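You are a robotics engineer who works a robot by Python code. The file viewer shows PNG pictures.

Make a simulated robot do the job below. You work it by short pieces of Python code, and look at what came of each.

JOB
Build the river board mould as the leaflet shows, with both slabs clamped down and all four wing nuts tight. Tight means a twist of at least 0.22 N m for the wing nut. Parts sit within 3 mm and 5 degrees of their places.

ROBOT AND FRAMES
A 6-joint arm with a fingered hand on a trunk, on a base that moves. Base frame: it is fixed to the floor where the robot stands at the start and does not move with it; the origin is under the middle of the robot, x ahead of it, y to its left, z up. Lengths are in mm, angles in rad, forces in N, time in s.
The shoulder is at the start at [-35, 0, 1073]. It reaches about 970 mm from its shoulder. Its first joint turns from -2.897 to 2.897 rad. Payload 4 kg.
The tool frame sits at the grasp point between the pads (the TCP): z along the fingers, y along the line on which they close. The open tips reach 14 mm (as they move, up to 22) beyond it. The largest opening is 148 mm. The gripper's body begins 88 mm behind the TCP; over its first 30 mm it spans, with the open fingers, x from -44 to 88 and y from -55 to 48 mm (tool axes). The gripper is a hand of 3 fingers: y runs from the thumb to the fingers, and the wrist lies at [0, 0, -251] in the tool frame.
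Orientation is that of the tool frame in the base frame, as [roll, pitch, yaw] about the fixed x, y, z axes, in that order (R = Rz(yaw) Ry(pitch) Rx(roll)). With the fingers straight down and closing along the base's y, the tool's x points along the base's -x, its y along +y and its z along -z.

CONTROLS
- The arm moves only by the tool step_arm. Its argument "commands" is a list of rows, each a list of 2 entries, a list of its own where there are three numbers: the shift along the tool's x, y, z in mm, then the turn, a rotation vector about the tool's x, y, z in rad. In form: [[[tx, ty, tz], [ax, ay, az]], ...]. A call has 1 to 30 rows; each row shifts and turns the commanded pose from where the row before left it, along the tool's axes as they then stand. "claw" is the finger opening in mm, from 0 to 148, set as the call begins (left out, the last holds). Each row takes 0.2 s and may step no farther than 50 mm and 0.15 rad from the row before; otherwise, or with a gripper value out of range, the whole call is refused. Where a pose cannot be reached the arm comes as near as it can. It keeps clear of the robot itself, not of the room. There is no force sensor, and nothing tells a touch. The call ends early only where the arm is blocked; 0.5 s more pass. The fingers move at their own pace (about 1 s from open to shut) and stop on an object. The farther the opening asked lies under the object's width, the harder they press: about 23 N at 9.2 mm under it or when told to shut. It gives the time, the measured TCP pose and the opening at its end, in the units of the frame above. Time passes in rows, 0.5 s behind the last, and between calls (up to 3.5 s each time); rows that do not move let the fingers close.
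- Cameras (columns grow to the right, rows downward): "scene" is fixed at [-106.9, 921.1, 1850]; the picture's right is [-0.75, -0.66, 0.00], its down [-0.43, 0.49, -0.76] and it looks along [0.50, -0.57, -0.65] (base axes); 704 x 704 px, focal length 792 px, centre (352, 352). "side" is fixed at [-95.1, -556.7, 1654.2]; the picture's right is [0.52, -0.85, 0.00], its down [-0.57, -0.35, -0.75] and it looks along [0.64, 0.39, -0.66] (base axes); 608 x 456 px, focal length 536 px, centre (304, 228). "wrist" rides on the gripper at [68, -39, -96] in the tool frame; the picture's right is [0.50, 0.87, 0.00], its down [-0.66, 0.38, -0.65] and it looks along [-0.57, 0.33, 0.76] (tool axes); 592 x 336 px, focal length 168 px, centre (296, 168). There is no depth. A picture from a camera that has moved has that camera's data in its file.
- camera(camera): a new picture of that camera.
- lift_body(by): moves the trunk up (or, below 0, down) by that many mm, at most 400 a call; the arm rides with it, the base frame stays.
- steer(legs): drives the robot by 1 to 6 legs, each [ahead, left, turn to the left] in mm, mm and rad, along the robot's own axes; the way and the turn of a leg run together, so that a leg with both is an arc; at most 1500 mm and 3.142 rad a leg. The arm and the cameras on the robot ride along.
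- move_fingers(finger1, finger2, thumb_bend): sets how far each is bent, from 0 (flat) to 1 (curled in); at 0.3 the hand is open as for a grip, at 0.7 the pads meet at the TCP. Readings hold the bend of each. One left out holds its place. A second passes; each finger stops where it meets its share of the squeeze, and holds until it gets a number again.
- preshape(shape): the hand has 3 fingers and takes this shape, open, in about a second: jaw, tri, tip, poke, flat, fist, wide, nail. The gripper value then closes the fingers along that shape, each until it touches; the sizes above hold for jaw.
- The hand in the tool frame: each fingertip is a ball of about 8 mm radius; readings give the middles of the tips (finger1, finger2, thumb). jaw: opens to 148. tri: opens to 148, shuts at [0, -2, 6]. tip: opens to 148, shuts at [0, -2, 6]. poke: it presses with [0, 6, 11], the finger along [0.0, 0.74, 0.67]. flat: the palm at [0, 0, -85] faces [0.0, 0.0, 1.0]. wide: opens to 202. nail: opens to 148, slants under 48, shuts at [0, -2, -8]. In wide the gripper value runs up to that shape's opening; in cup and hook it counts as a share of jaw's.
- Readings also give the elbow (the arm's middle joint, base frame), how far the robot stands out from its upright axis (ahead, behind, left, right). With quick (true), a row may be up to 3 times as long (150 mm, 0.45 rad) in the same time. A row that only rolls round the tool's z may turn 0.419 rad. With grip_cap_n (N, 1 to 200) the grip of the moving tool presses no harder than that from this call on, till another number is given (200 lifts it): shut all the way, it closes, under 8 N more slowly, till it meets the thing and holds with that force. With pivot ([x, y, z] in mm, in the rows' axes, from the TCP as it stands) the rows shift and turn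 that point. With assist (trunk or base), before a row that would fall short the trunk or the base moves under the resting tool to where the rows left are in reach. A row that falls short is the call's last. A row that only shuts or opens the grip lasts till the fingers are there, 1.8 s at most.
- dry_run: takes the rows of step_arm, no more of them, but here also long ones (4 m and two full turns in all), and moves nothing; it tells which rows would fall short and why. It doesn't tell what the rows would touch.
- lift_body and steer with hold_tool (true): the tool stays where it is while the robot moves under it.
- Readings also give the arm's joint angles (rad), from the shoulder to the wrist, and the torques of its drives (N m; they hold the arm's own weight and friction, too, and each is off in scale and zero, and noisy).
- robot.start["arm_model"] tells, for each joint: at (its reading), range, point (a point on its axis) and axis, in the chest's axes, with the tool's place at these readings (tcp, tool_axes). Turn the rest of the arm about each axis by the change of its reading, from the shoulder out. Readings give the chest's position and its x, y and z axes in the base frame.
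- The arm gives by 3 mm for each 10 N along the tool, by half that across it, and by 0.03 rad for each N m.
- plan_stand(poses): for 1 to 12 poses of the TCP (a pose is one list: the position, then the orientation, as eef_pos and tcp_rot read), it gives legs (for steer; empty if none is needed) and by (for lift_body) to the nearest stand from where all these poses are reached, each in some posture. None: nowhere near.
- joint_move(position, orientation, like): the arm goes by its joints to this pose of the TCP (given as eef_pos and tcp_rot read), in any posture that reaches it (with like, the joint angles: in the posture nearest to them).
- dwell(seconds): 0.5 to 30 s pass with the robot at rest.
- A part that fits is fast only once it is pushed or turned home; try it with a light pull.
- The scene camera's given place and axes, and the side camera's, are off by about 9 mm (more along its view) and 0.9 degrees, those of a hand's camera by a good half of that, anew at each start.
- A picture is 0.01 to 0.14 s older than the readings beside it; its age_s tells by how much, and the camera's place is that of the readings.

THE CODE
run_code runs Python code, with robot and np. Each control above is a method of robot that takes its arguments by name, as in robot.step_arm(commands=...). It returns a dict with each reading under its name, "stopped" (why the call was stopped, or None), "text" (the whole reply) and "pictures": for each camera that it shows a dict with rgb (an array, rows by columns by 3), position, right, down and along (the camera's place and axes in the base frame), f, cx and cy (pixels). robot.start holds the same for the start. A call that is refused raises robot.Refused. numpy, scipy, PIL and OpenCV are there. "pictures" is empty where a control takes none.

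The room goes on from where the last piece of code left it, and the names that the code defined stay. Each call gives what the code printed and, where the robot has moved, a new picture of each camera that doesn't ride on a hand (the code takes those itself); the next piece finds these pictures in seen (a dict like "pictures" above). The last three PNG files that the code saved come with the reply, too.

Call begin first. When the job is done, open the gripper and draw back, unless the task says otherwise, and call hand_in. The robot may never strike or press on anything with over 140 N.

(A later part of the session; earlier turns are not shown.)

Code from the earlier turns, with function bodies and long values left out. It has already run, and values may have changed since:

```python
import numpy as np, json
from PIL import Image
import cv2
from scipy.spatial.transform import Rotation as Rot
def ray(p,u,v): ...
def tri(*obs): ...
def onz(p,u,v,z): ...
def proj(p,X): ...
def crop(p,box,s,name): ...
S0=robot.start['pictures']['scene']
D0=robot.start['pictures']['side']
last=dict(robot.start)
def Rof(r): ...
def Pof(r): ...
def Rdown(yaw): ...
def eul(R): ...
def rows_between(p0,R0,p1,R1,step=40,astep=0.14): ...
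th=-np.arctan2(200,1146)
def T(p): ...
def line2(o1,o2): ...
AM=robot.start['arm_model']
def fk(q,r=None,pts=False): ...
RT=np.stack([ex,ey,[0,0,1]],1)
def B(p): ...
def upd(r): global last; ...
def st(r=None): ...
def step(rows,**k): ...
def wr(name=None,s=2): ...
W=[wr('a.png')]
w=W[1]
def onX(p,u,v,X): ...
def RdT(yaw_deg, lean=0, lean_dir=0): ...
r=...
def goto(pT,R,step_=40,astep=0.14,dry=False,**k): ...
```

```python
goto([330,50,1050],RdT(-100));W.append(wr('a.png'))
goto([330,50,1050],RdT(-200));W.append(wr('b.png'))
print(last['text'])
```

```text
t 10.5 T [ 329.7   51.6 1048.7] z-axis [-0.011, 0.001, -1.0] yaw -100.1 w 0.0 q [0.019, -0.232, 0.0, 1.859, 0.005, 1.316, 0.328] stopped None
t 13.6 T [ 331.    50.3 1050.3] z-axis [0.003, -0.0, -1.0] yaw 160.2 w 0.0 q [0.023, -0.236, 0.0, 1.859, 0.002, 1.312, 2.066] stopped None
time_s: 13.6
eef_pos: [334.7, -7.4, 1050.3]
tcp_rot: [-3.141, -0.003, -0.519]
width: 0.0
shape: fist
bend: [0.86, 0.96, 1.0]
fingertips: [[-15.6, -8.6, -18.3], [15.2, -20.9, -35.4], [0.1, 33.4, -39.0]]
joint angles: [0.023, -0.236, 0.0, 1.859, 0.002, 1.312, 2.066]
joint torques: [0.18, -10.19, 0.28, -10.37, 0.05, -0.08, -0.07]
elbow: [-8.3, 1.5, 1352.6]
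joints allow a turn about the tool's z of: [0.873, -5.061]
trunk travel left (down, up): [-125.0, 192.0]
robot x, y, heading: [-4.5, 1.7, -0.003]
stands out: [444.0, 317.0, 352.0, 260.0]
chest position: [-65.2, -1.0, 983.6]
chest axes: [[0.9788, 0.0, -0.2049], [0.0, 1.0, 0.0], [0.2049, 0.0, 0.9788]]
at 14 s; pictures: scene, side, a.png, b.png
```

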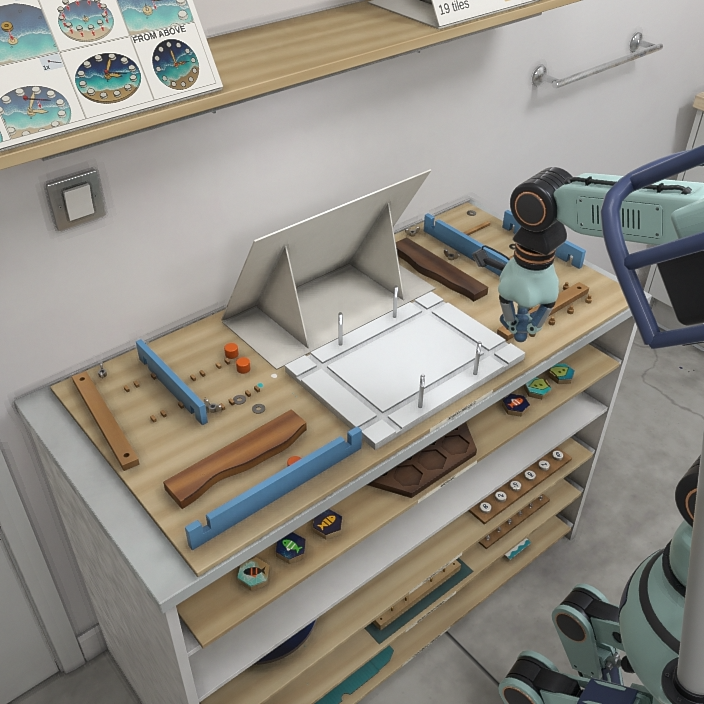

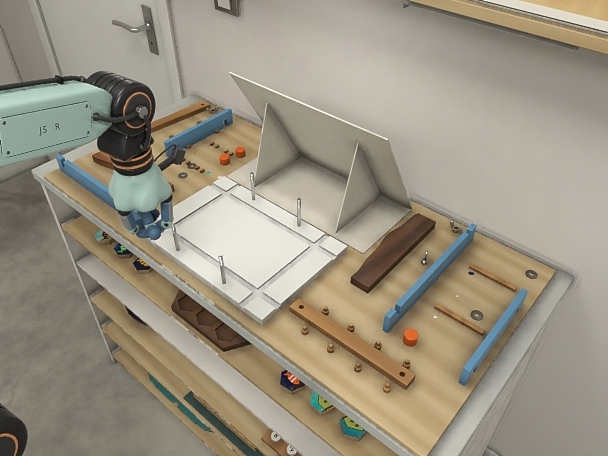

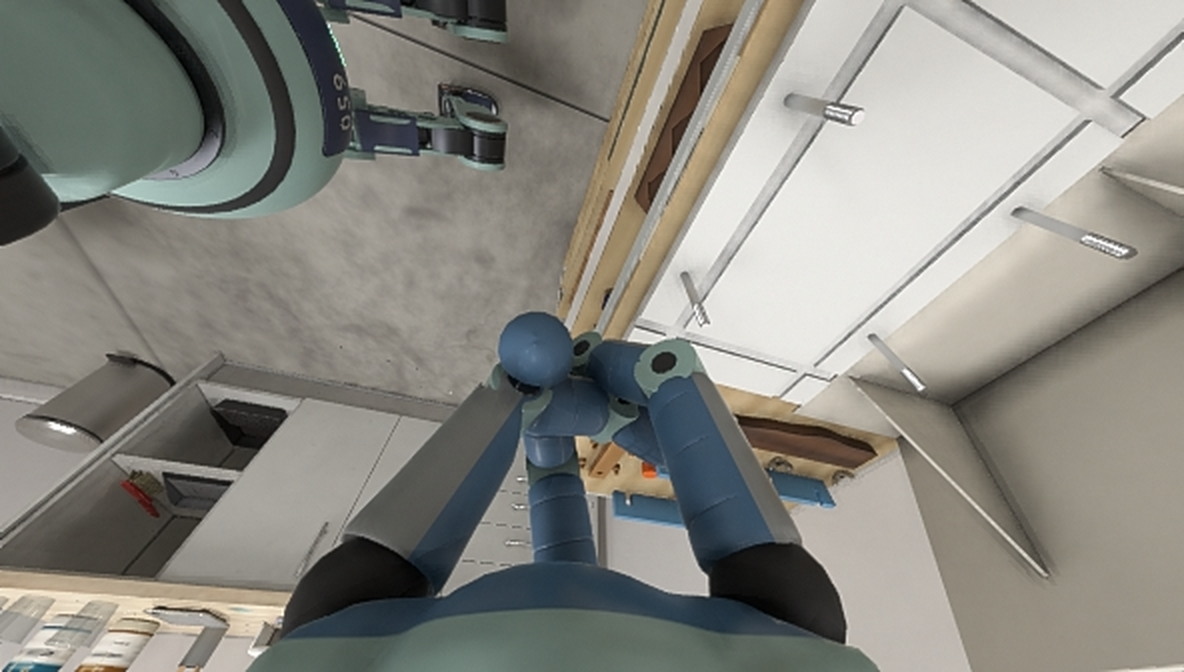

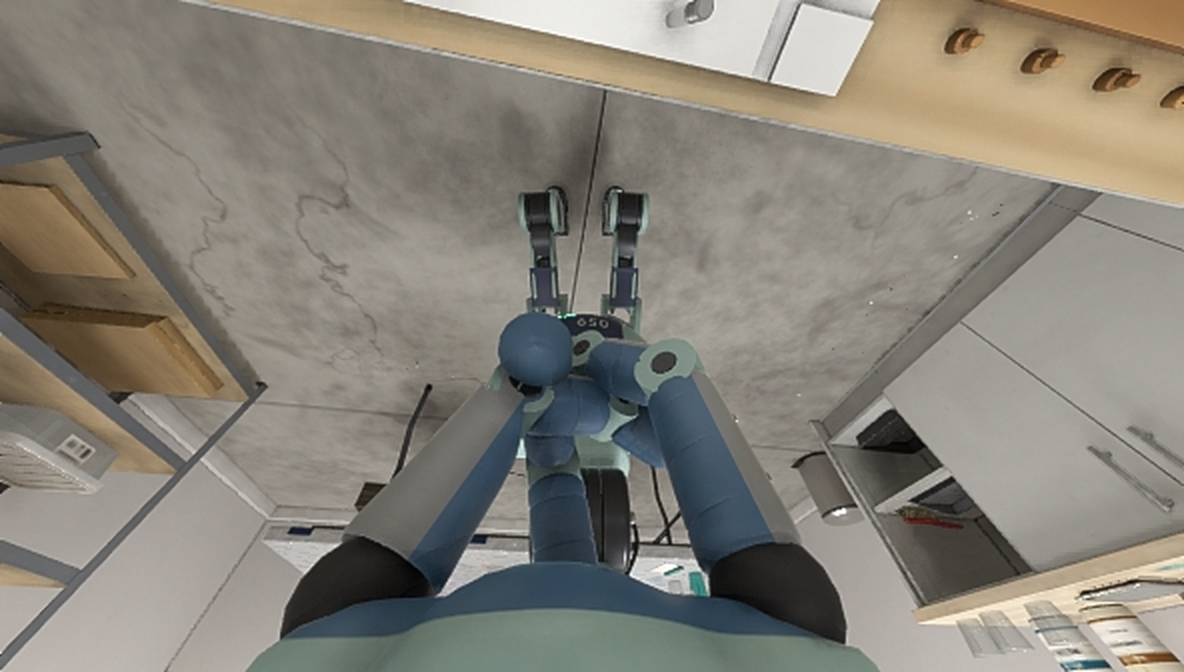

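```python
S=seen['scene'];D=seen['side']
print('knee R',tri((W[-2],487/2,147/2),(W[-1],627/2,208/2),(S,580,606)))
print('knee L',tri((W[-2],487/2,15/2),(W[-1],538/2,208/2),(S,530,672)))
print('650',tri((W[-2],343/2,103/2),(W[-1],594/2,323/2)))
r=upd(robot.lift_body(by=190));print(r['text'])
goto([330,50,1150],RdT(-100));W.append(wr('a.png'))
goto([0,-330,1150],RdT(-180),dry=True)
```

```text
knee R (array([ 131.9, -102.9,  361.9]), [20.7, 10.0, 13.4])
knee L (array([134.7,  99.4, 367.3]), [20.9, 14.0, 9.8])
650 (array([ 75.9, -16.2, 729.1]), [3.1, 3.1])
time_s: 16.5
eef_pos: [332.3, -6.7, 1240.5]
tcp_rot: [3.139, -0.004, -0.517]
width: 0.0
shape: fist
bend: [0.86, 0.96, 1.0]
fingertips: [[-15.6, -8.6, -18.3], [15.4, -21.1, -37.5], [-0.4, 31.6, -40.4]]
joint angles: [0.017, -0.182, 0.0, 1.939, -0.002, 1.309, 2.068]
joint torques: [0.91, -7.55, 0.12, -10.83, 0.1, -0.07, -0.03]
elbow: [-8.8, 0.5, 1544.7]
trunk travel left (down, up): [-315.0, 2.0]
robot x, y, heading: [-4.7, 1.7, -0.003]
stands out: [440.0, 260.0, 352.0, 260.0]
chest position: [-39.4, 0.2, 1169.2]
chest axes: [[0.9974, 0.0, -0.0718], [0.0, 1.0, 0.0], [0.0718, 0.0, 0.9974]]
t 19.6 T [ 331.8   51.  1149.2] z-axis [0.001, 0.005, -1.0] yaw -100.1 w 0.0 q [0.024, -0.106, 0.0, 2.133, 0.009, 1.04, 0.321] stopped None
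would fall short: row 2, 3, 4 (row 2: the arm would meet the robot's body; short by 60.0 mm and 0.175 rad; another posture of the arm reaches the last pose; with assist the robot looks for a place from which the rows are in reach)
fingertips at the last pose, as now bent (base frame): [[-70.0, -315.0, 1169.0], [-38.0, -307.0, 1188.0], [-62.0, -358.0, 1191.0]]
at 20 s; pictures: scene, side, a.png
```

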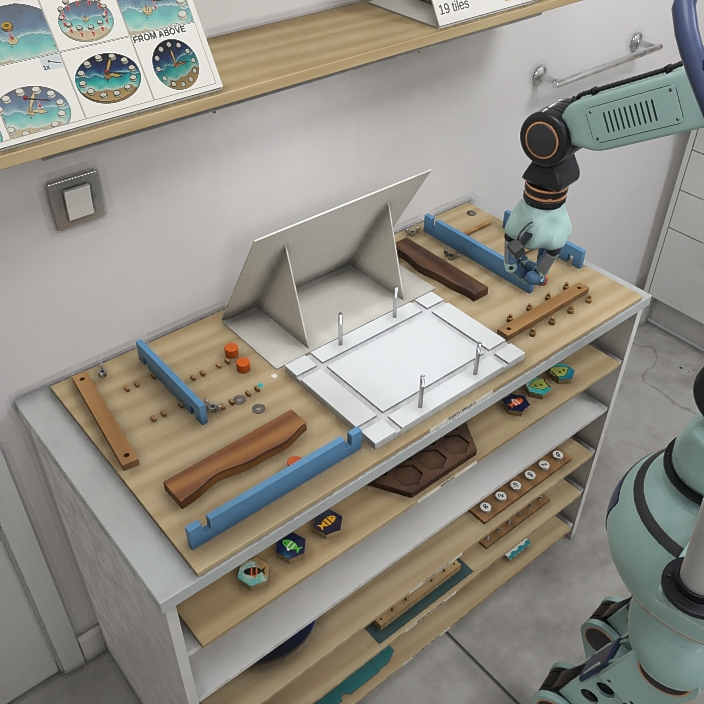

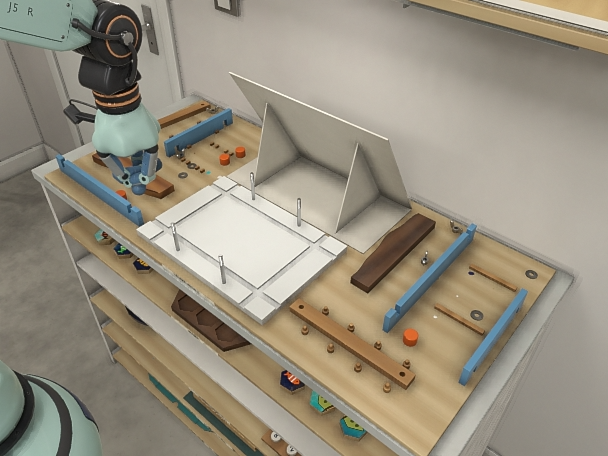

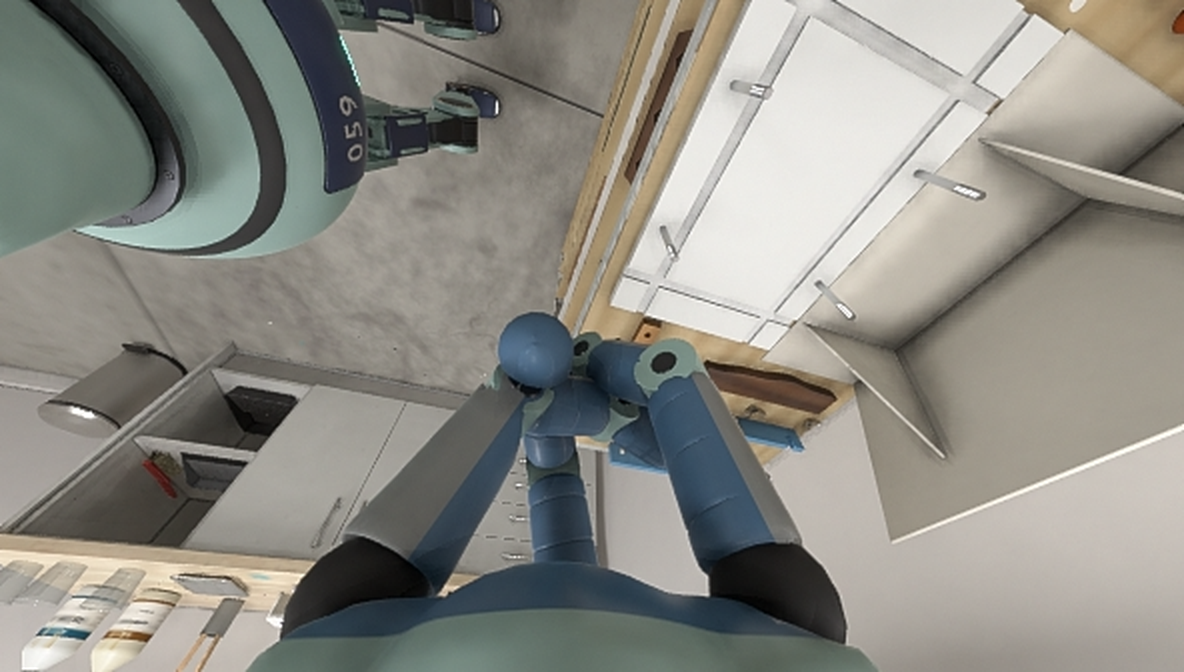

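```python
def basepose():
    x,y,h=last['robot x, y, heading'];t=T([x,y,0]);return t[0],t[1],h-th
def drive(X,Y,hd=0.0,**k):
    x,y,h=last['robot x, y, heading'];legs=[]
    dh=th+hd-h
    if abs(dh)>0.02: legs.append([0,0,float(dh)]);h=h+dh
    d=B([X,Y,0])[:2]-np.array([x,y])
    legs.append([float(d[0]*np.cos(h)+d[1]*np.sin(h)),float(-d[0]*np.sin(h)+d[1]*np.cos(h)),0])
    r=upd(robot.steer(legs=legs,**k));print('base',np.round(basepose(),3).tolist(),r['stopped']);st();return r
r=drive(105,85);print(r['text'])
W.append(wr('a.png'))
```

```text
base [110.485, 87.599, 0.007] None
t 22.3 T [ 445.5   80.4 1150. ] z-axis [0.002, 0.005, -1.0] yaw -109.7 w 0.0 q [0.024, -0.106, 0.0, 2.131, 0.007, 1.042, 0.321] stopped None
time_s: 22.3
eef_pos: [452.7, 2.6, 1150.0]
tcp_rot: [3.141, -0.005, 1.054]
width: 0.0
shape: fist
bend: [0.86, 0.96, 1.0]
fingertips: [[-15.6, -8.6, -18.3], [15.4, -21.1, -37.5], [-0.9, 32.2, -38.4]]
joint angles: [0.024, -0.106, 0.0, 2.131, 0.007, 1.042, 0.321]
joint torques: [0.2, -9.48, 0.33, -9.69, 0.08, -0.01, -0.07]
elbow: [139.8, 62.4, 1544.3]
trunk travel left (down, up): [-314.0, 3.0]
robot x, y, heading: [123.9, 67.3, -0.166]
stands out: [386.0, 260.0, 352.0, 260.0]
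chest position: [85.0, 72.5, 1168.9]
chest axes: [[0.9834, -0.1662, -0.0731], [0.1667, 0.986, 0.0001], [0.072, -0.0123, 0.9973]]
at 22 s; pictures: scene, side, a.png
```

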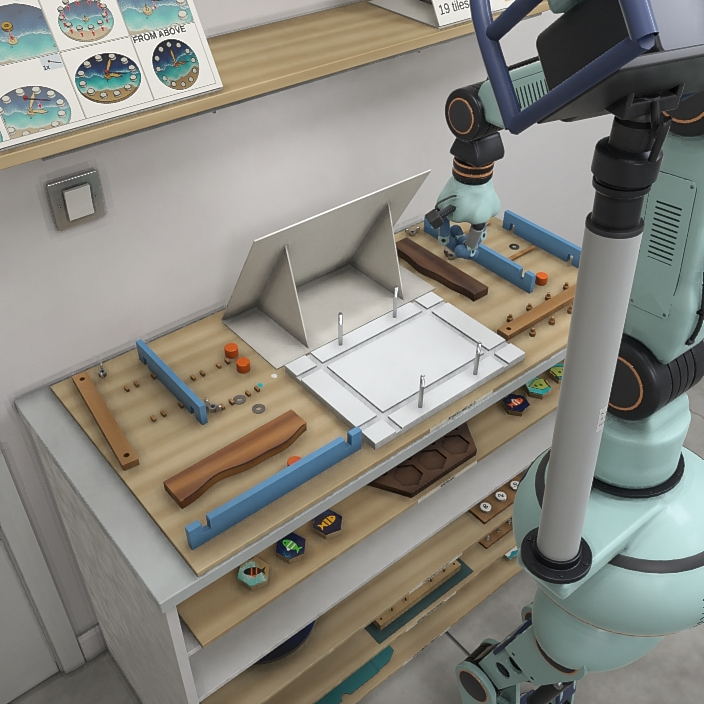

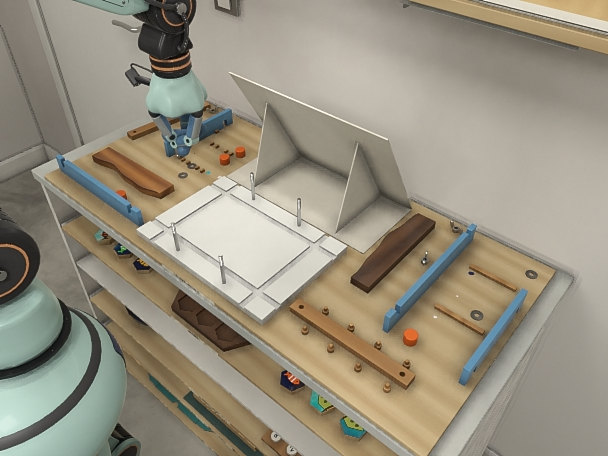

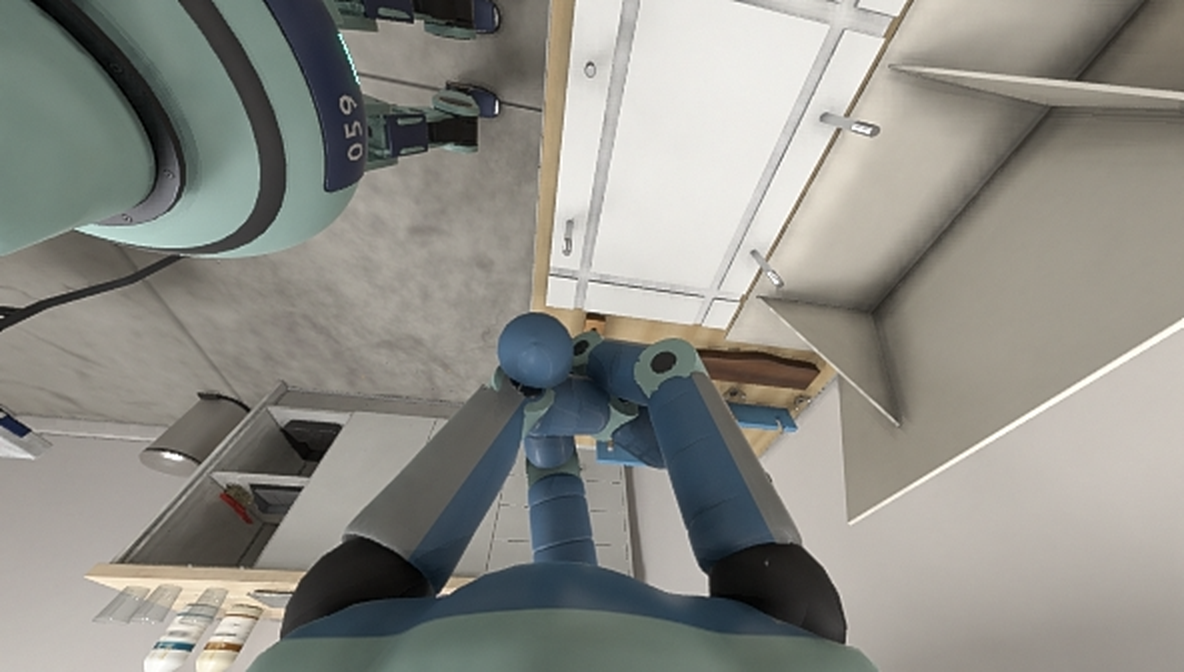

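```python
from scipy.optimize import least_squares
QI=[0,1,3,4,5,6]
RNG=np.array(AM['range'])
def ik(pT,R,q0=None,r=None):
    q0=np.array(q0 if q0 is not None else last['joint angles'],float);pb=B(pT)
    def f(x):
        q=np.zeros(7);q[QI]=x;p,RR=fk(q,r)
        return np.r_[p-pb,300*Rot.from_matrix(R.T@RR).as_rotvec()]
    s=least_squares(f,np.clip(q0[QI],RNG[QI,0]+1e-3,RNG[QI,1]-1e-3),bounds=(RNG[QI,0],RNG[QI,1]))
    q=np.zeros(7);q[QI]=s.x;return q,np.linalg.norm(s.fun)
def spheres(q,r=None):
    p,R,P=fk(q,r,True);out=[]
    for t in np.linspace(0,1,8): out.append((P[3]*(1-t)+P[5]*t,75-20*t,'fore'))
    for z,rad in ((-251,58),(-200,48),(-160,42),(-120,55),(-90,55),(-55,52),(-25,35)): out.append((p+R@[0,0,z],rad,'hand%d'%z))
    out.append((p+R@[74,-42,-104],28,'cam'));out.append((p+R@[60,-35,-140],22,'cable'))
    return [(T(a),b,c) for a,b,c in out]
PT=np.array([735.,1123.]);PB=np.array([890.,856.]);PY=(-124,292)
def clear(sp):
    res={}
    for c,rad,n in sp:
        s=PB-PT;t=np.clip((c[[0,2]]-PT)@s/(s@s),0,1);d=np.linalg.norm(c[[0,2]]-(PT+t*s));dy=max(PY[0]-c[1],c[1]-PY[1],0)
        dc=np.hypot(d,dy)-rad
        dw=940-c[0]-rad
        ds=np.hypot(max(700-c[0],0),max(1368-c[2],0))-rad
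        for k,v in (('card',dc),('wall',dw),('shelf',ds)):
            if k not in res or v<res[k][0]: res[k]=(round(float(v)),n)
    return res
def checkpath(wps,n=6,verbose=True):
    q=np.array(last['joint angles']);p0=T(Pof(last));R0=Rof(last)
    for p1,R1 in wps:
        p1=np.array(p1,float);rv=Rot.from_matrix(R0.T@R1).as_rotvec();worst={};emax=0
        for t in np.linspace(0,1,n+1)[1:]:
            q,e=ik(p0+(p1-p0)*t,R0@Rot.from_rotvec(rv*t).as_matrix(),q);emax=max(emax,e)
            for k,v in clear(spheres(q)).items():
                if k not in worst or v[0]<worst[k][0]: worst[k]=v
        print(p1,'err',round(emax,1),worst,np.round(q,2).tolist(),'cam',T(B(p1)+R1@[68,-39,-96]))
        p0,R0=p1,R1
path=[([500,85,1180],RdT(-180,30)),([620,85,1190],RdT(-200,75)),([780,85,1190],RdT(-200,75)),([840,85,1150],RdT(-200,55)),([860,85,1100],RdT(-200,35))]
checkpath(path)
print()
path=[([500,85,1180],RdT(-130,30)),([620,85,1190],RdT(-150,70)),([780,85,1190],RdT(-150,70)),([840,85,1150],RdT(-150,50)),([860,85,1090],RdT(-160,30)),([860,85,1050],RdT(-160,20))]
checkpath(path)
```

```text
[ 500.   85. 1180.] err 0.0 {'card': (225, 'hand-25'), 'wall': (400, 'cam'), 'shelf': (170, 'cam')} [0.01, -0.29, 0.0, 2.32, 0.01, 0.51, 1.56] cam [ 510.9  124.  1297.1]
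[ 620.   85. 1190.] err 0.0 {'card': (122, 'hand-25'), 'wall': (309, 'hand-25'), 'shelf': (146, 'cam')} [0.01, 0.02, 0.0, 2.53, -0.01, -0.79, 1.92] cam [ 547.3   98.4 1289.5]
[ 780.   85. 1190.] err 0.0 {'card': (30, 'hand-55'), 'wall': (149, 'hand-25'), 'shelf': (42, 'cam')} [0.01, 0.34, 0.0, 2.03, -0.0, -0.61, 1.92] cam [ 707.3   98.4 1289.5]
[ 840.   85. 1150.] err 0.0 {'card': (23, 'hand-55'), 'wall': (85, 'hand-25'), 'shelf': (41, 'hand-251')} [0.01, 0.48, 0.0, 1.63, -0.2, -0.01, 2.12] cam [ 805.7   98.4 1268.3]
[ 860.   85. 1100.] err 0.0 {'card': (28, 'hand-90'), 'wall': (43, 'cam'), 'shelf': (-1, 'fore')} [0.01, 0.68, 0.0, 1.24, 0.0, 0.54, 1.92] cam [ 868.2   98.4 1222.9]

[ 500.   85. 1180.] err 0.0 {'card': (225, 'hand-25'), 'wall': (416, 'hand-55'), 'shelf': (210, 'hand-251')} [0.01, -0.29, 0.0, 2.32, 0.01, 0.51, 0.69] cam [ 464.   162.2 1270.1]
[ 620.   85. 1190.] err 21.7 {'card': (125, 'hand-25'), 'wall': (309, 'hand-25'), 'shelf': (152, 'hand-55')} [0.1, -0.03, 0.0, 2.48, 2.86, 0.6, -1.89] cam [ 543.3  152.8 1259.8]
[ 780.   85. 1190.] err 22.7 {'card': (37, 'hand-55'), 'wall': (147, 'hand-25'), 'shelf': (69, 'cam')} [0.06, 0.31, 0.0, 1.97, 2.86, 0.43, -1.86] cam [ 703.3  152.8 1259.8]
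[ 840.   85. 1150.] err 16.9 {'card': (29, 'hand-55'), 'wall': (85, 'hand-25'), 'shelf': (23, 'hand-251')} [-0.01, 0.49, 0.0, 1.57, 2.86, -0.13, -1.81] cam [ 791.8  152.8 1241.9]
[ 860.   85. 1090.] err 39.8 {'card': (25, 'hand-90'), 'wall': (63, 'hand-55'), 'shelf': (6, 'fore')} [-0.05, 0.71, 0.0, 1.23, 2.86, -0.59, -1.64] cam [ 855.8  144.9 1198.4]
[ 860.   85. 1050.] err 54.6 {'card': (15, 'hand-55'), 'wall': (48, 'cam'), 'shelf': (7, 'fore')} [-0.07, 0.83, 0.0, 1.06, 2.86, -0.79, -1.66] cam [ 874.7  144.9 1157.5]
at 22 s; pictures: none, as the robot has not moved
```

```python
goto([450,85,1200],RdT(-180,0))
r=upd(robot.lift_body(by=-115));print(r['text'])
path=[([520,85,1170],RdT(-200,25)),([640,85,1190],RdT(-200,50)),([760,85,1180],RdT(-200,60)),([820,85,1160],RdT(-200,55)),([850,85,1115],RdT(-200,42)),([865,85,1070],RdT(-200,32))]
checkpath(path)
```

```text
t 24.6 T [ 449.1   84.7 1200.9] z-axis [-0.002, 0.002, -1.0] yaw -179.9 w 0.0 q [0.007, -0.141, 0.0, 2.011, 0.0, 1.199, 1.567] stopped None
time_s: 26.6
eef_pos: [459.6, 7.1, 1086.7]
tcp_rot: [-3.14, 0.002, -0.172]
width: 0.0
shape: fist
bend: [0.86, 0.96, 1.0]
fingertips: [[-15.6, -8.6, -18.3], [15.4, -21.1, -37.5], [-0.2, 33.0, -39.1]]
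joint angles: [0.007, -0.173, 0.0, 1.918, 0.0, 1.216, 1.569]
joint torques: [0.12, -10.38, 0.35, -10.24, 0.0, -0.13, -0.01]
elbow: [127.4, 65.0, 1420.4]
trunk travel left (down, up): [-199.0, 118.0]
robot x, y, heading: [124.1, 67.4, -0.166]
stands out: [436.0, 309.0, 352.0, 260.0]
chest position: [58.9, 77.2, 1053.1]
chest axes: [[0.97, -0.164, -0.1795], [0.1667, 0.986, 0.0], [0.177, -0.0299, 0.9838]]
[ 520.   85. 1170.] err 0.0 {'card': (193, 'cam'), 'wall': (360, 'cam'), 'shelf': (135, 'cam')} [0.01, -0.3, 0.0, 1.88, 0.01, 0.95, 1.91] cam [ 549.4   98.4 1289.6]
[ 640.   85. 1190.] err 0.0 {'card': (106, 'hand-25'), 'wall': (284, 'hand-25'), 'shelf': (70, 'cam')} [0.01, -0.19, 0.0, 1.9, 0.01, 0.38, 1.91] cam [ 616.1   98.4 1310.9]
[ 760.   85. 1180.] err 0.0 {'card': (35, 'hand-25'), 'wall': (167, 'hand-25'), 'shelf': (32, 'cam')} [0.01, 0.08, 0.0, 1.69, 0.03, 0.14, 1.89] cam [ 715.5   98.4 1294.9]
[ 820.   85. 1160.] err 0.0 {'card': (24, 'hand-55'), 'wall': (105, 'hand-25'), 'shelf': (38, 'cam')} [0.01, 0.27, 0.0, 1.41, 0.01, 0.32, 1.91] cam [ 785.7   98.4 1278.3]
[ 850.   85. 1115.] err 0.0 {'card': (25, 'hand-55'), 'wall': (69, 'cam'), 'shelf': (11, 'hand-251')} [0.01, 0.48, 0.0, 1.07, 0.0, 0.68, 1.92] cam [ 843.2   98.4 1238. ]
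[ 865.   85. 1070.] err 0.0 {'card': (24, 'hand-90'), 'wall': (31, 'cam'), 'shelf': (12, 'hand-251')} [0.01, 0.69, 0.0, 0.74, 0.0, 0.97, 1.92] cam [ 879.6   98.4 1192.3]
at 27 s; pictures: scene, side
```

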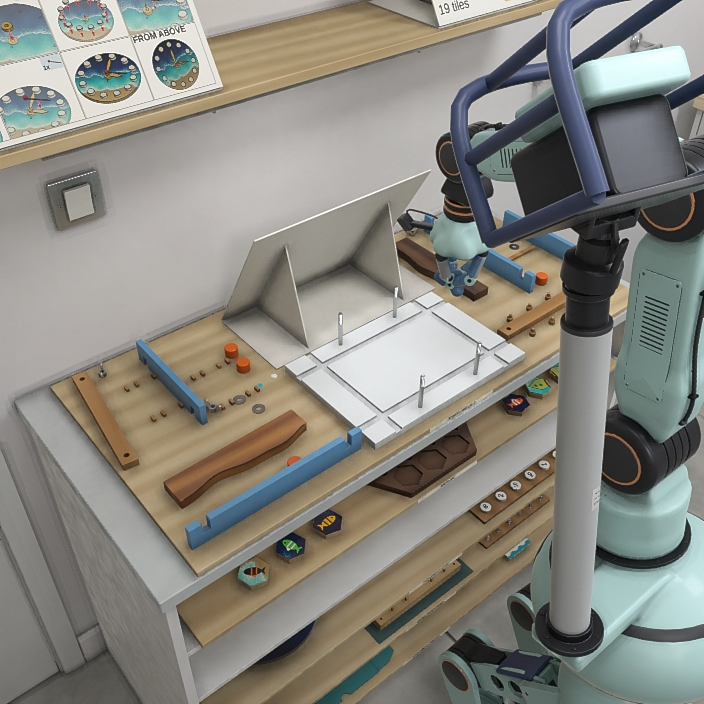

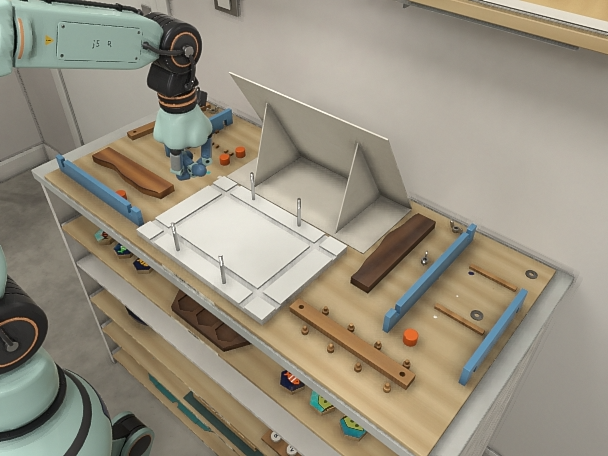

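```python
goto([520,85,1170],RdT(-200,25))
goto([640,85,1190],RdT(-200,50));W.append(wr('a.png'))
goto([760,85,1182],RdT(-200,59),25);W.append(wr('b.png'))
print(len(W),clear(spheres(last['joint angles'])))
```

```text
t 27.9 T [ 517.8   82.2 1169.8] z-axis [0.423, -0.004, -0.906] yaw 161.5 w 0.0 q [0.014, -0.297, 0.0, 1.876, 0.003, 0.948, 1.915] stopped None
t 29.4 T [ 642.4   89.2 1186.6] z-axis [0.767, 0.002, -0.642] yaw 166.9 w 0.0 q [0.0, -0.183, 0.0, 1.897, -0.005, 0.372, 1.929] stopped None
t 30.9 T [ 759.3   84.1 1184.5] z-axis [0.855, -0.003, -0.519] yaw 169.2 w 0.0 q [0.01, 0.086, 0.0, 1.66, 0.026, 0.19, 1.892] stopped None
8 {'card': (40, 'hand-25'), 'wall': (166, 'hand-25'), 'shelf': (30, 'cam')}
at 31 s; pictures: scene, side, a.png, b.png
```

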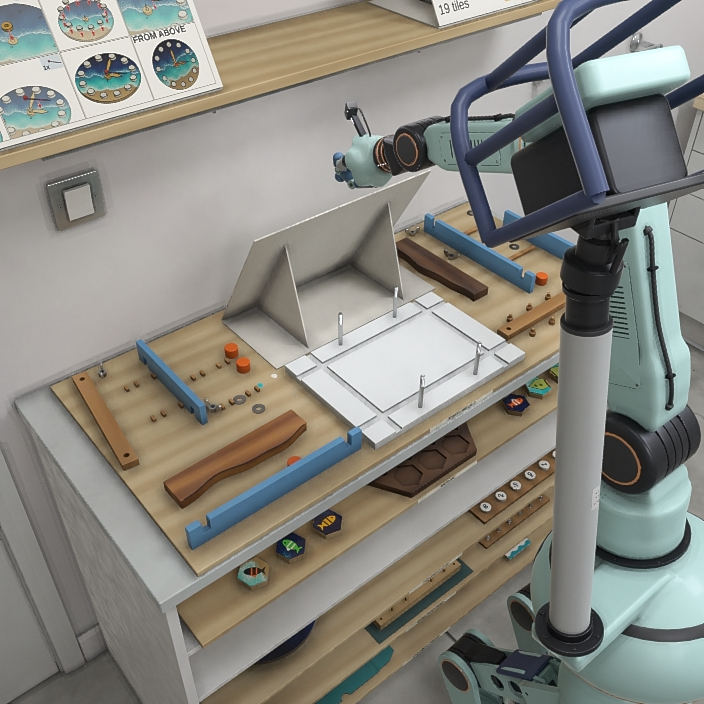

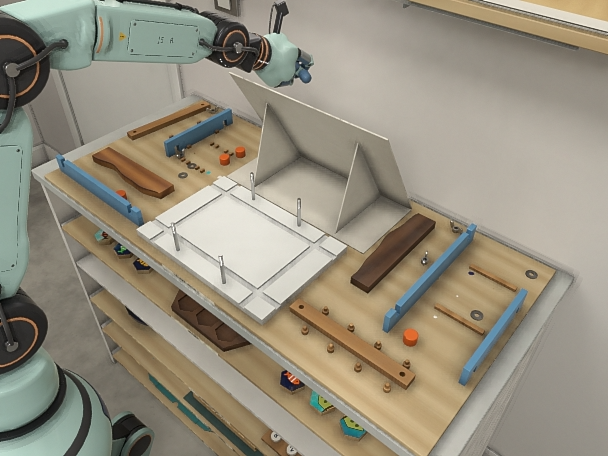

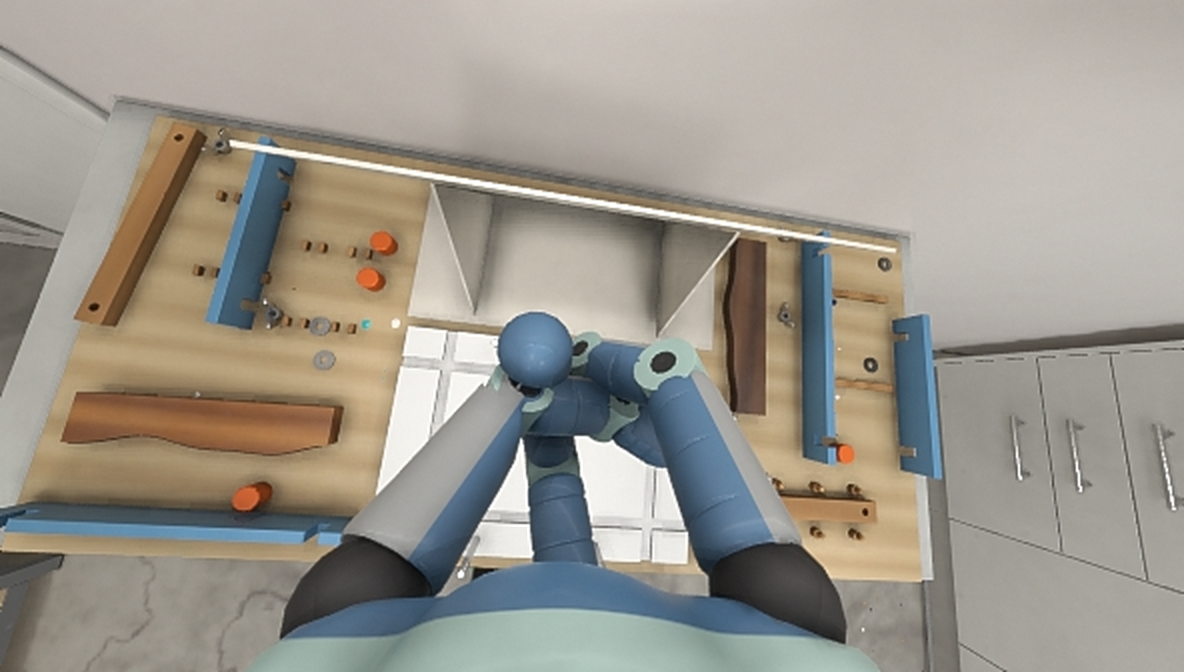

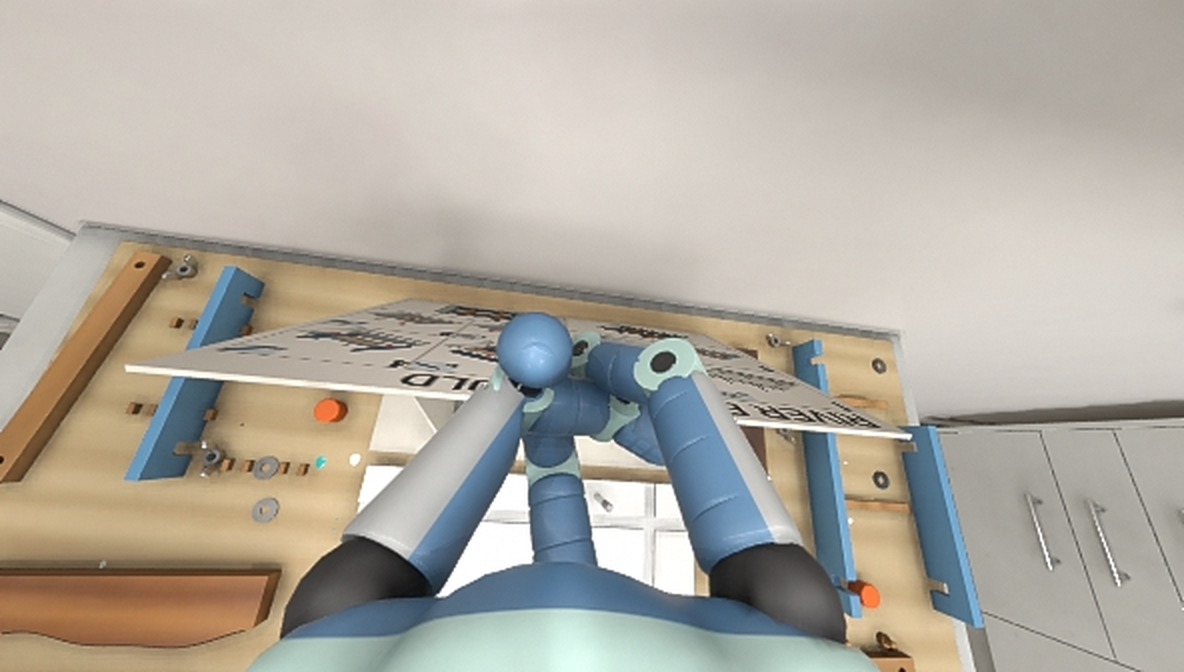

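```python
a,b=W[6],W[7]
c1=tri((S0,255,240),(a,230/2,144/2),(b,126/2,368/2),(D0,230,73),(W[1],375,155));c2=tri((S0,430,171),(a,895/2,249/2),(b,910/2,437/2),(D0,387.5,140),(W[1],186,149.5))
print(T(c1[0]),c1[1],T(c2[0]),c2[1])
print('bottom',T(onz(b,405/2,299/2,853)),T(onz(b,700/2,331/2,853)),'wall',T(onz(b,85/2,222/2,850)),T(onz(b,900/2,331/2,850)),T(onz(a,117/2,96/2,850)),T(onz(a,912/2,233/2,850)))
def warp(p,O,U,V,nu,nv):
    uu,vv=np.meshgrid(np.arange(nu)+.5,np.arange(nv)+.5)
    X=O+uu[...,None]*U+vv[...,None]*V
    uv=proj(p,X).astype(np.float32)-0.5
    z=(X-p['position'])@p['along'];uv[z<=1]=-10
    return cv2.remap(p['rgb'],uv[...,0],uv[...,1],cv2.INTER_CUBIC,borderValue=(255,0,255))
def leaf(p,name=None,s=3):
    sl=np.array([PB[0]-PT[0],0,PB[1]-PT[1]]);sl/=np.linalg.norm(sl)
    im=warp(p,B(np.array([PT[0],PY[0]-10,PT[1]])-10*sl),B([0,1,0])/s,B(sl)/s,436*s,330*s)
    if name: Image.fromarray(im).save(name)
    return im
checkpath([([825,85,1160],RdT(-200,57)),([860,85,1115],RdT(-200,45)),([872,85,1075],RdT(-200,37))])
goto([825,85,1160],RdT(-200,57),15);W.append(wr('a.png'));leaf(W[-1],'b.png');
```

```text
[ 731.2  286.9 1123.4] [7.8, 5.6, 3.2, 6.0, 12.4] [ 736.2 -122.8 1121.4] [9.7, 1.5, 2.6, 0.7, 10.3]
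bottom [880.5 298.1 853. ] [ 894.6 -120.4  853. ] wall [924.9 694.4 850. ] [ 946.4 -476.7  850. ] [924.1 696.6 850. ] [ 941.8 -475.   850. ]
[ 825.   85. 1160.] err 0.0 {'card': (26, 'hand-55'), 'wall': (101, 'hand-25'), 'shelf': (34, 'cam')} [0.01, 0.28, 0.0, 1.42, 0.01, 0.26, 1.91] cam [ 786.6   98.4 1277.1]
[ 860.   85. 1115.] err 0.0 {'card': (25, 'hand-90'), 'wall': (63, 'hand-25'), 'shelf': (19, 'hand-251')} [0.01, 0.49, 0.0, 1.08, 0.01, 0.6, 1.91] cam [ 846.7   98.4 1237.5]
[ 872.   85. 1075.] err 0.0 {'card': (25, 'hand-120'), 'wall': (36, 'cam'), 'shelf': (21, 'hand-251')} [0.01, 0.64, 0.0, 0.86, 0.0, 0.82, 1.92] cam [ 875.9   98.4 1198.2]
t 32.4 T [ 822.5   84.9 1161.7] z-axis [0.842, 0.007, -0.539] yaw 169.3 w 0.0 q [0.01, 0.278, 0.0, 1.429, 0.047, 0.253, 1.871] stopped None
at 32 s; pictures: scene, side, a.png, b.png
```

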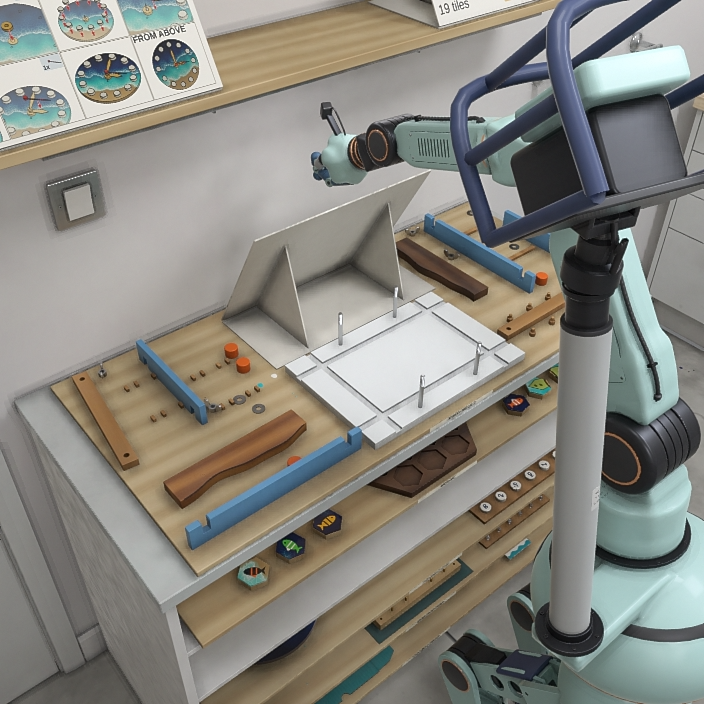

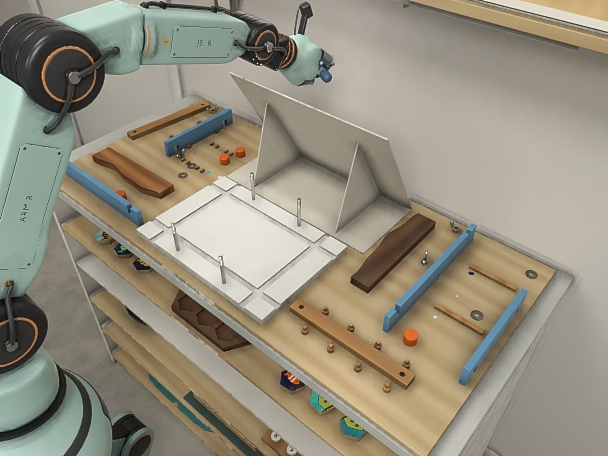

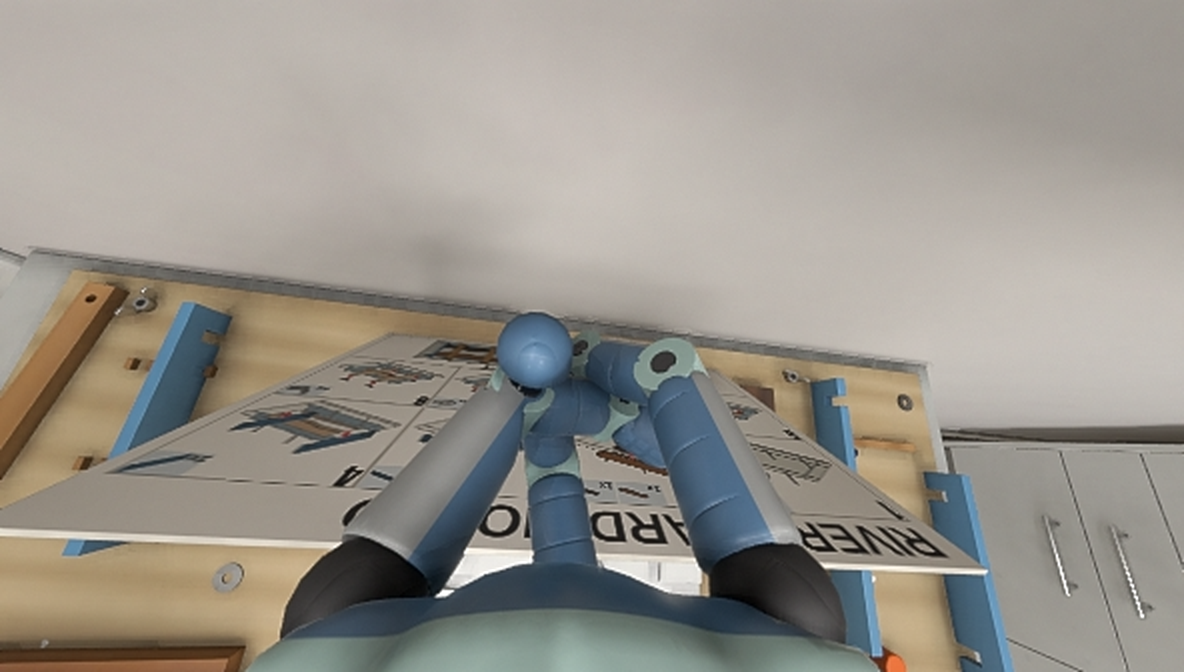

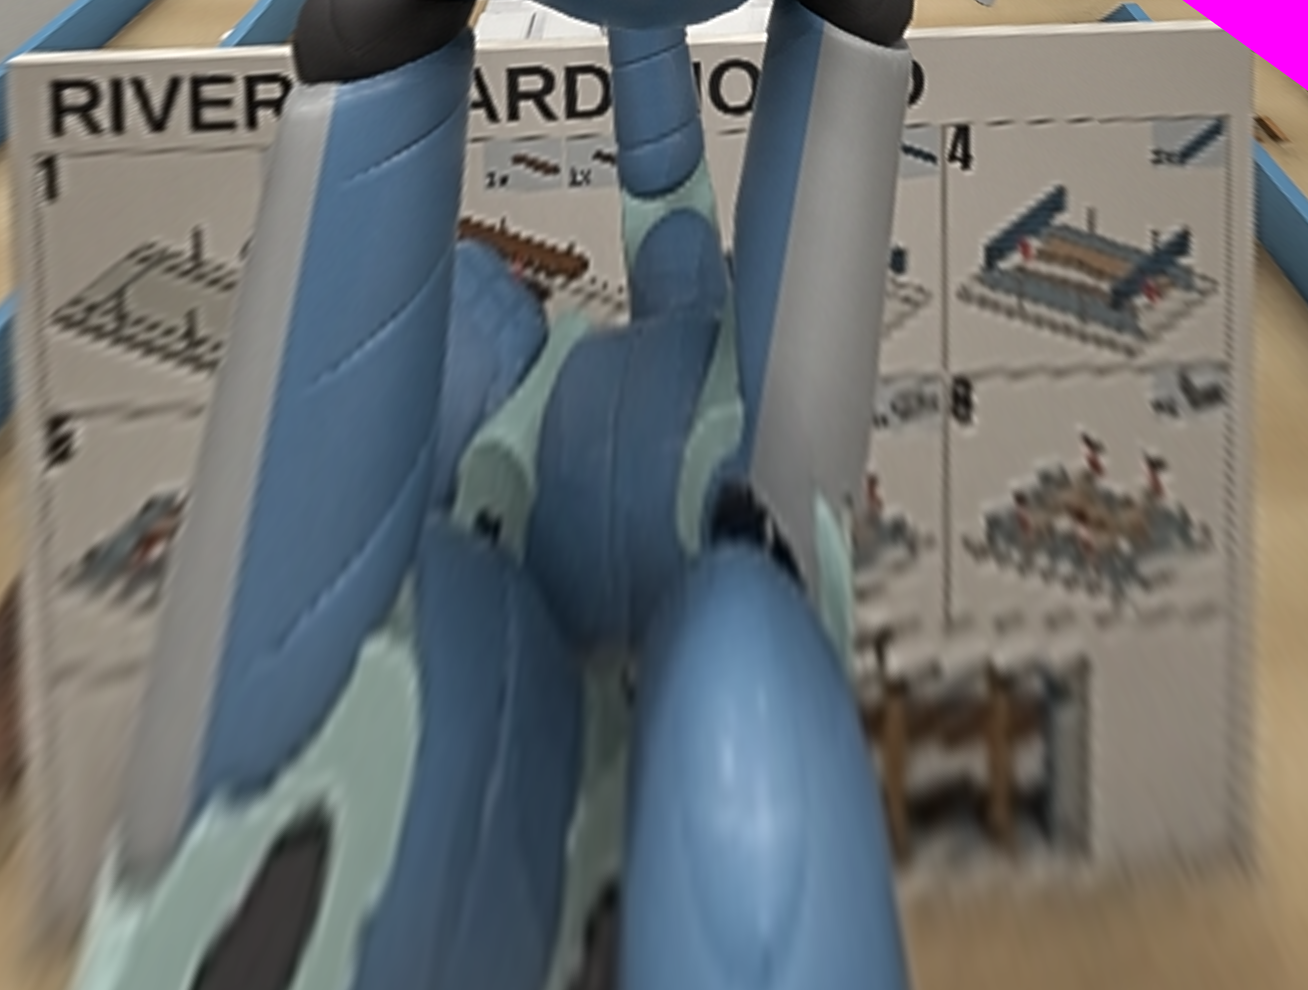

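```python
def RL(lean,roll,az=0):  # lean toward azimuth az; roll 0 = camera on the far side; + = camera toward left
    return RT@Rot.from_euler('z',np.radians(az)).as_matrix()@Rot.from_euler('y',-np.radians(lean)).as_matrix()@Rdown(np.radians(-210+roll))
checkpath([([858,85,1115],RL(46,10)),([872,85,1080],RL(41,10)),([872,85,1080],RL(41,50)),([872,-60,1080],RL(41,50)),([872,230,1080],RL(41,50)),([885,230,1045],RL(37,60)),([885,-60,1045],RL(37,60))])
```

```text
[ 858.   85. 1115.] err 0.0 {'card': (23, 'hand-90'), 'wall': (65, 'hand-25'), 'shelf': (24, 'hand-251')} [0.01, 0.47, 0.0, 1.12, 0.01, 0.56, 1.91] cam [ 842.6   98.4 1237.2]
[ 872.   85. 1080.] err 0.0 {'card': (20, 'hand-120'), 'wall': (45, 'cam'), 'shelf': (26, 'hand-251')} [0.01, 0.59, 0.0, 0.98, 0.0, 0.68, 1.92] cam [ 867.3   98.4 1203.1]
[ 872.   85. 1080.] err 0.0 {'card': (20, 'hand-120'), 'wall': (47, 'cam'), 'shelf': (41, 'hand-251')} [0.01, 0.59, 0.0, 0.98, 0.0, 0.68, 1.22] cam [ 847.2  144.9 1185.6]
[ 872.  -60. 1080.] err 0.0 {'card': (20, 'hand-120'), 'wall': (49, 'hand-25'), 'shelf': (41, 'hand-251')} [0.25, 0.66, 0.0, 0.85, 0.28, 0.77, 0.86] cam [ 847.2   -0.1 1185.6]
[ 872.  230. 1080.] err 0.0 {'card': (20, 'hand-120'), 'wall': (49, 'hand-25'), 'shelf': (41, 'hand-251')} [-0.24, 0.66, 0.0, 0.86, -0.27, 0.77, 1.57] cam [ 847.2  289.9 1185.6]
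[ 885.  230. 1045.] err 0.0 {'card': (20, 'hand-120'), 'wall': (35, 'hand-25'), 'shelf': (44, 'hand-251')} [-0.22, 0.78, 0.0, 0.68, -0.22, 0.88, 1.35] cam [ 858.7  297.8 1145.4]
[ 885.  -60. 1045.] err 0.0 {'card': (21, 'hand-120'), 'wall': (35, 'hand-25'), 'shelf': (64, 'fore')} [0.24, 0.79, 0.0, 0.68, 0.22, 0.88, 0.74] cam [ 858.7    7.8 1145.4]
at 32 s; pictures: none, as the robot has not moved
```

```python
L=[]
goto([858,85,1117],RL(46,10),12,0.06);L.append(wr())
goto([872,85,1082],RL(41,10),12,0.06);L.append(wr())
goto([872,85,1082],RL(41,50),12,0.1);L.append(wr('a.png'));leaf(L[-1],'b.png')
print(clear(spheres(last['joint angles'])))
```

```text
t 33.9 T [ 859.7   84.2 1116.5] z-axis [0.72, -0.001, -0.694] yaw 165.8 w 0.0 q [0.007, 0.48, 0.0, 1.107, 0.002, 0.572, 1.916] stopped None
t 35.2 T [ 871.8   86.9 1081.8] z-axis [0.654, 0.0, -0.757] yaw 164.5 w 0.0 q [0.005, 0.592, 0.0, 0.963, 0.0, 0.695, 1.922] stopped None
t 37.3 T [ 873.1   84.7 1081.6] z-axis [0.659, -0.004, -0.752] yaw -164.6 w 0.0 q [0.007, 0.59, 0.0, 0.967, 0.003, 0.686, 1.213] stopped None
{'card': (22, 'hand-120'), 'wall': (48, 'hand-25'), 'shelf': (39, 'hand-251')}
at 37 s; pictures: scene, side, a.png, b.png
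```

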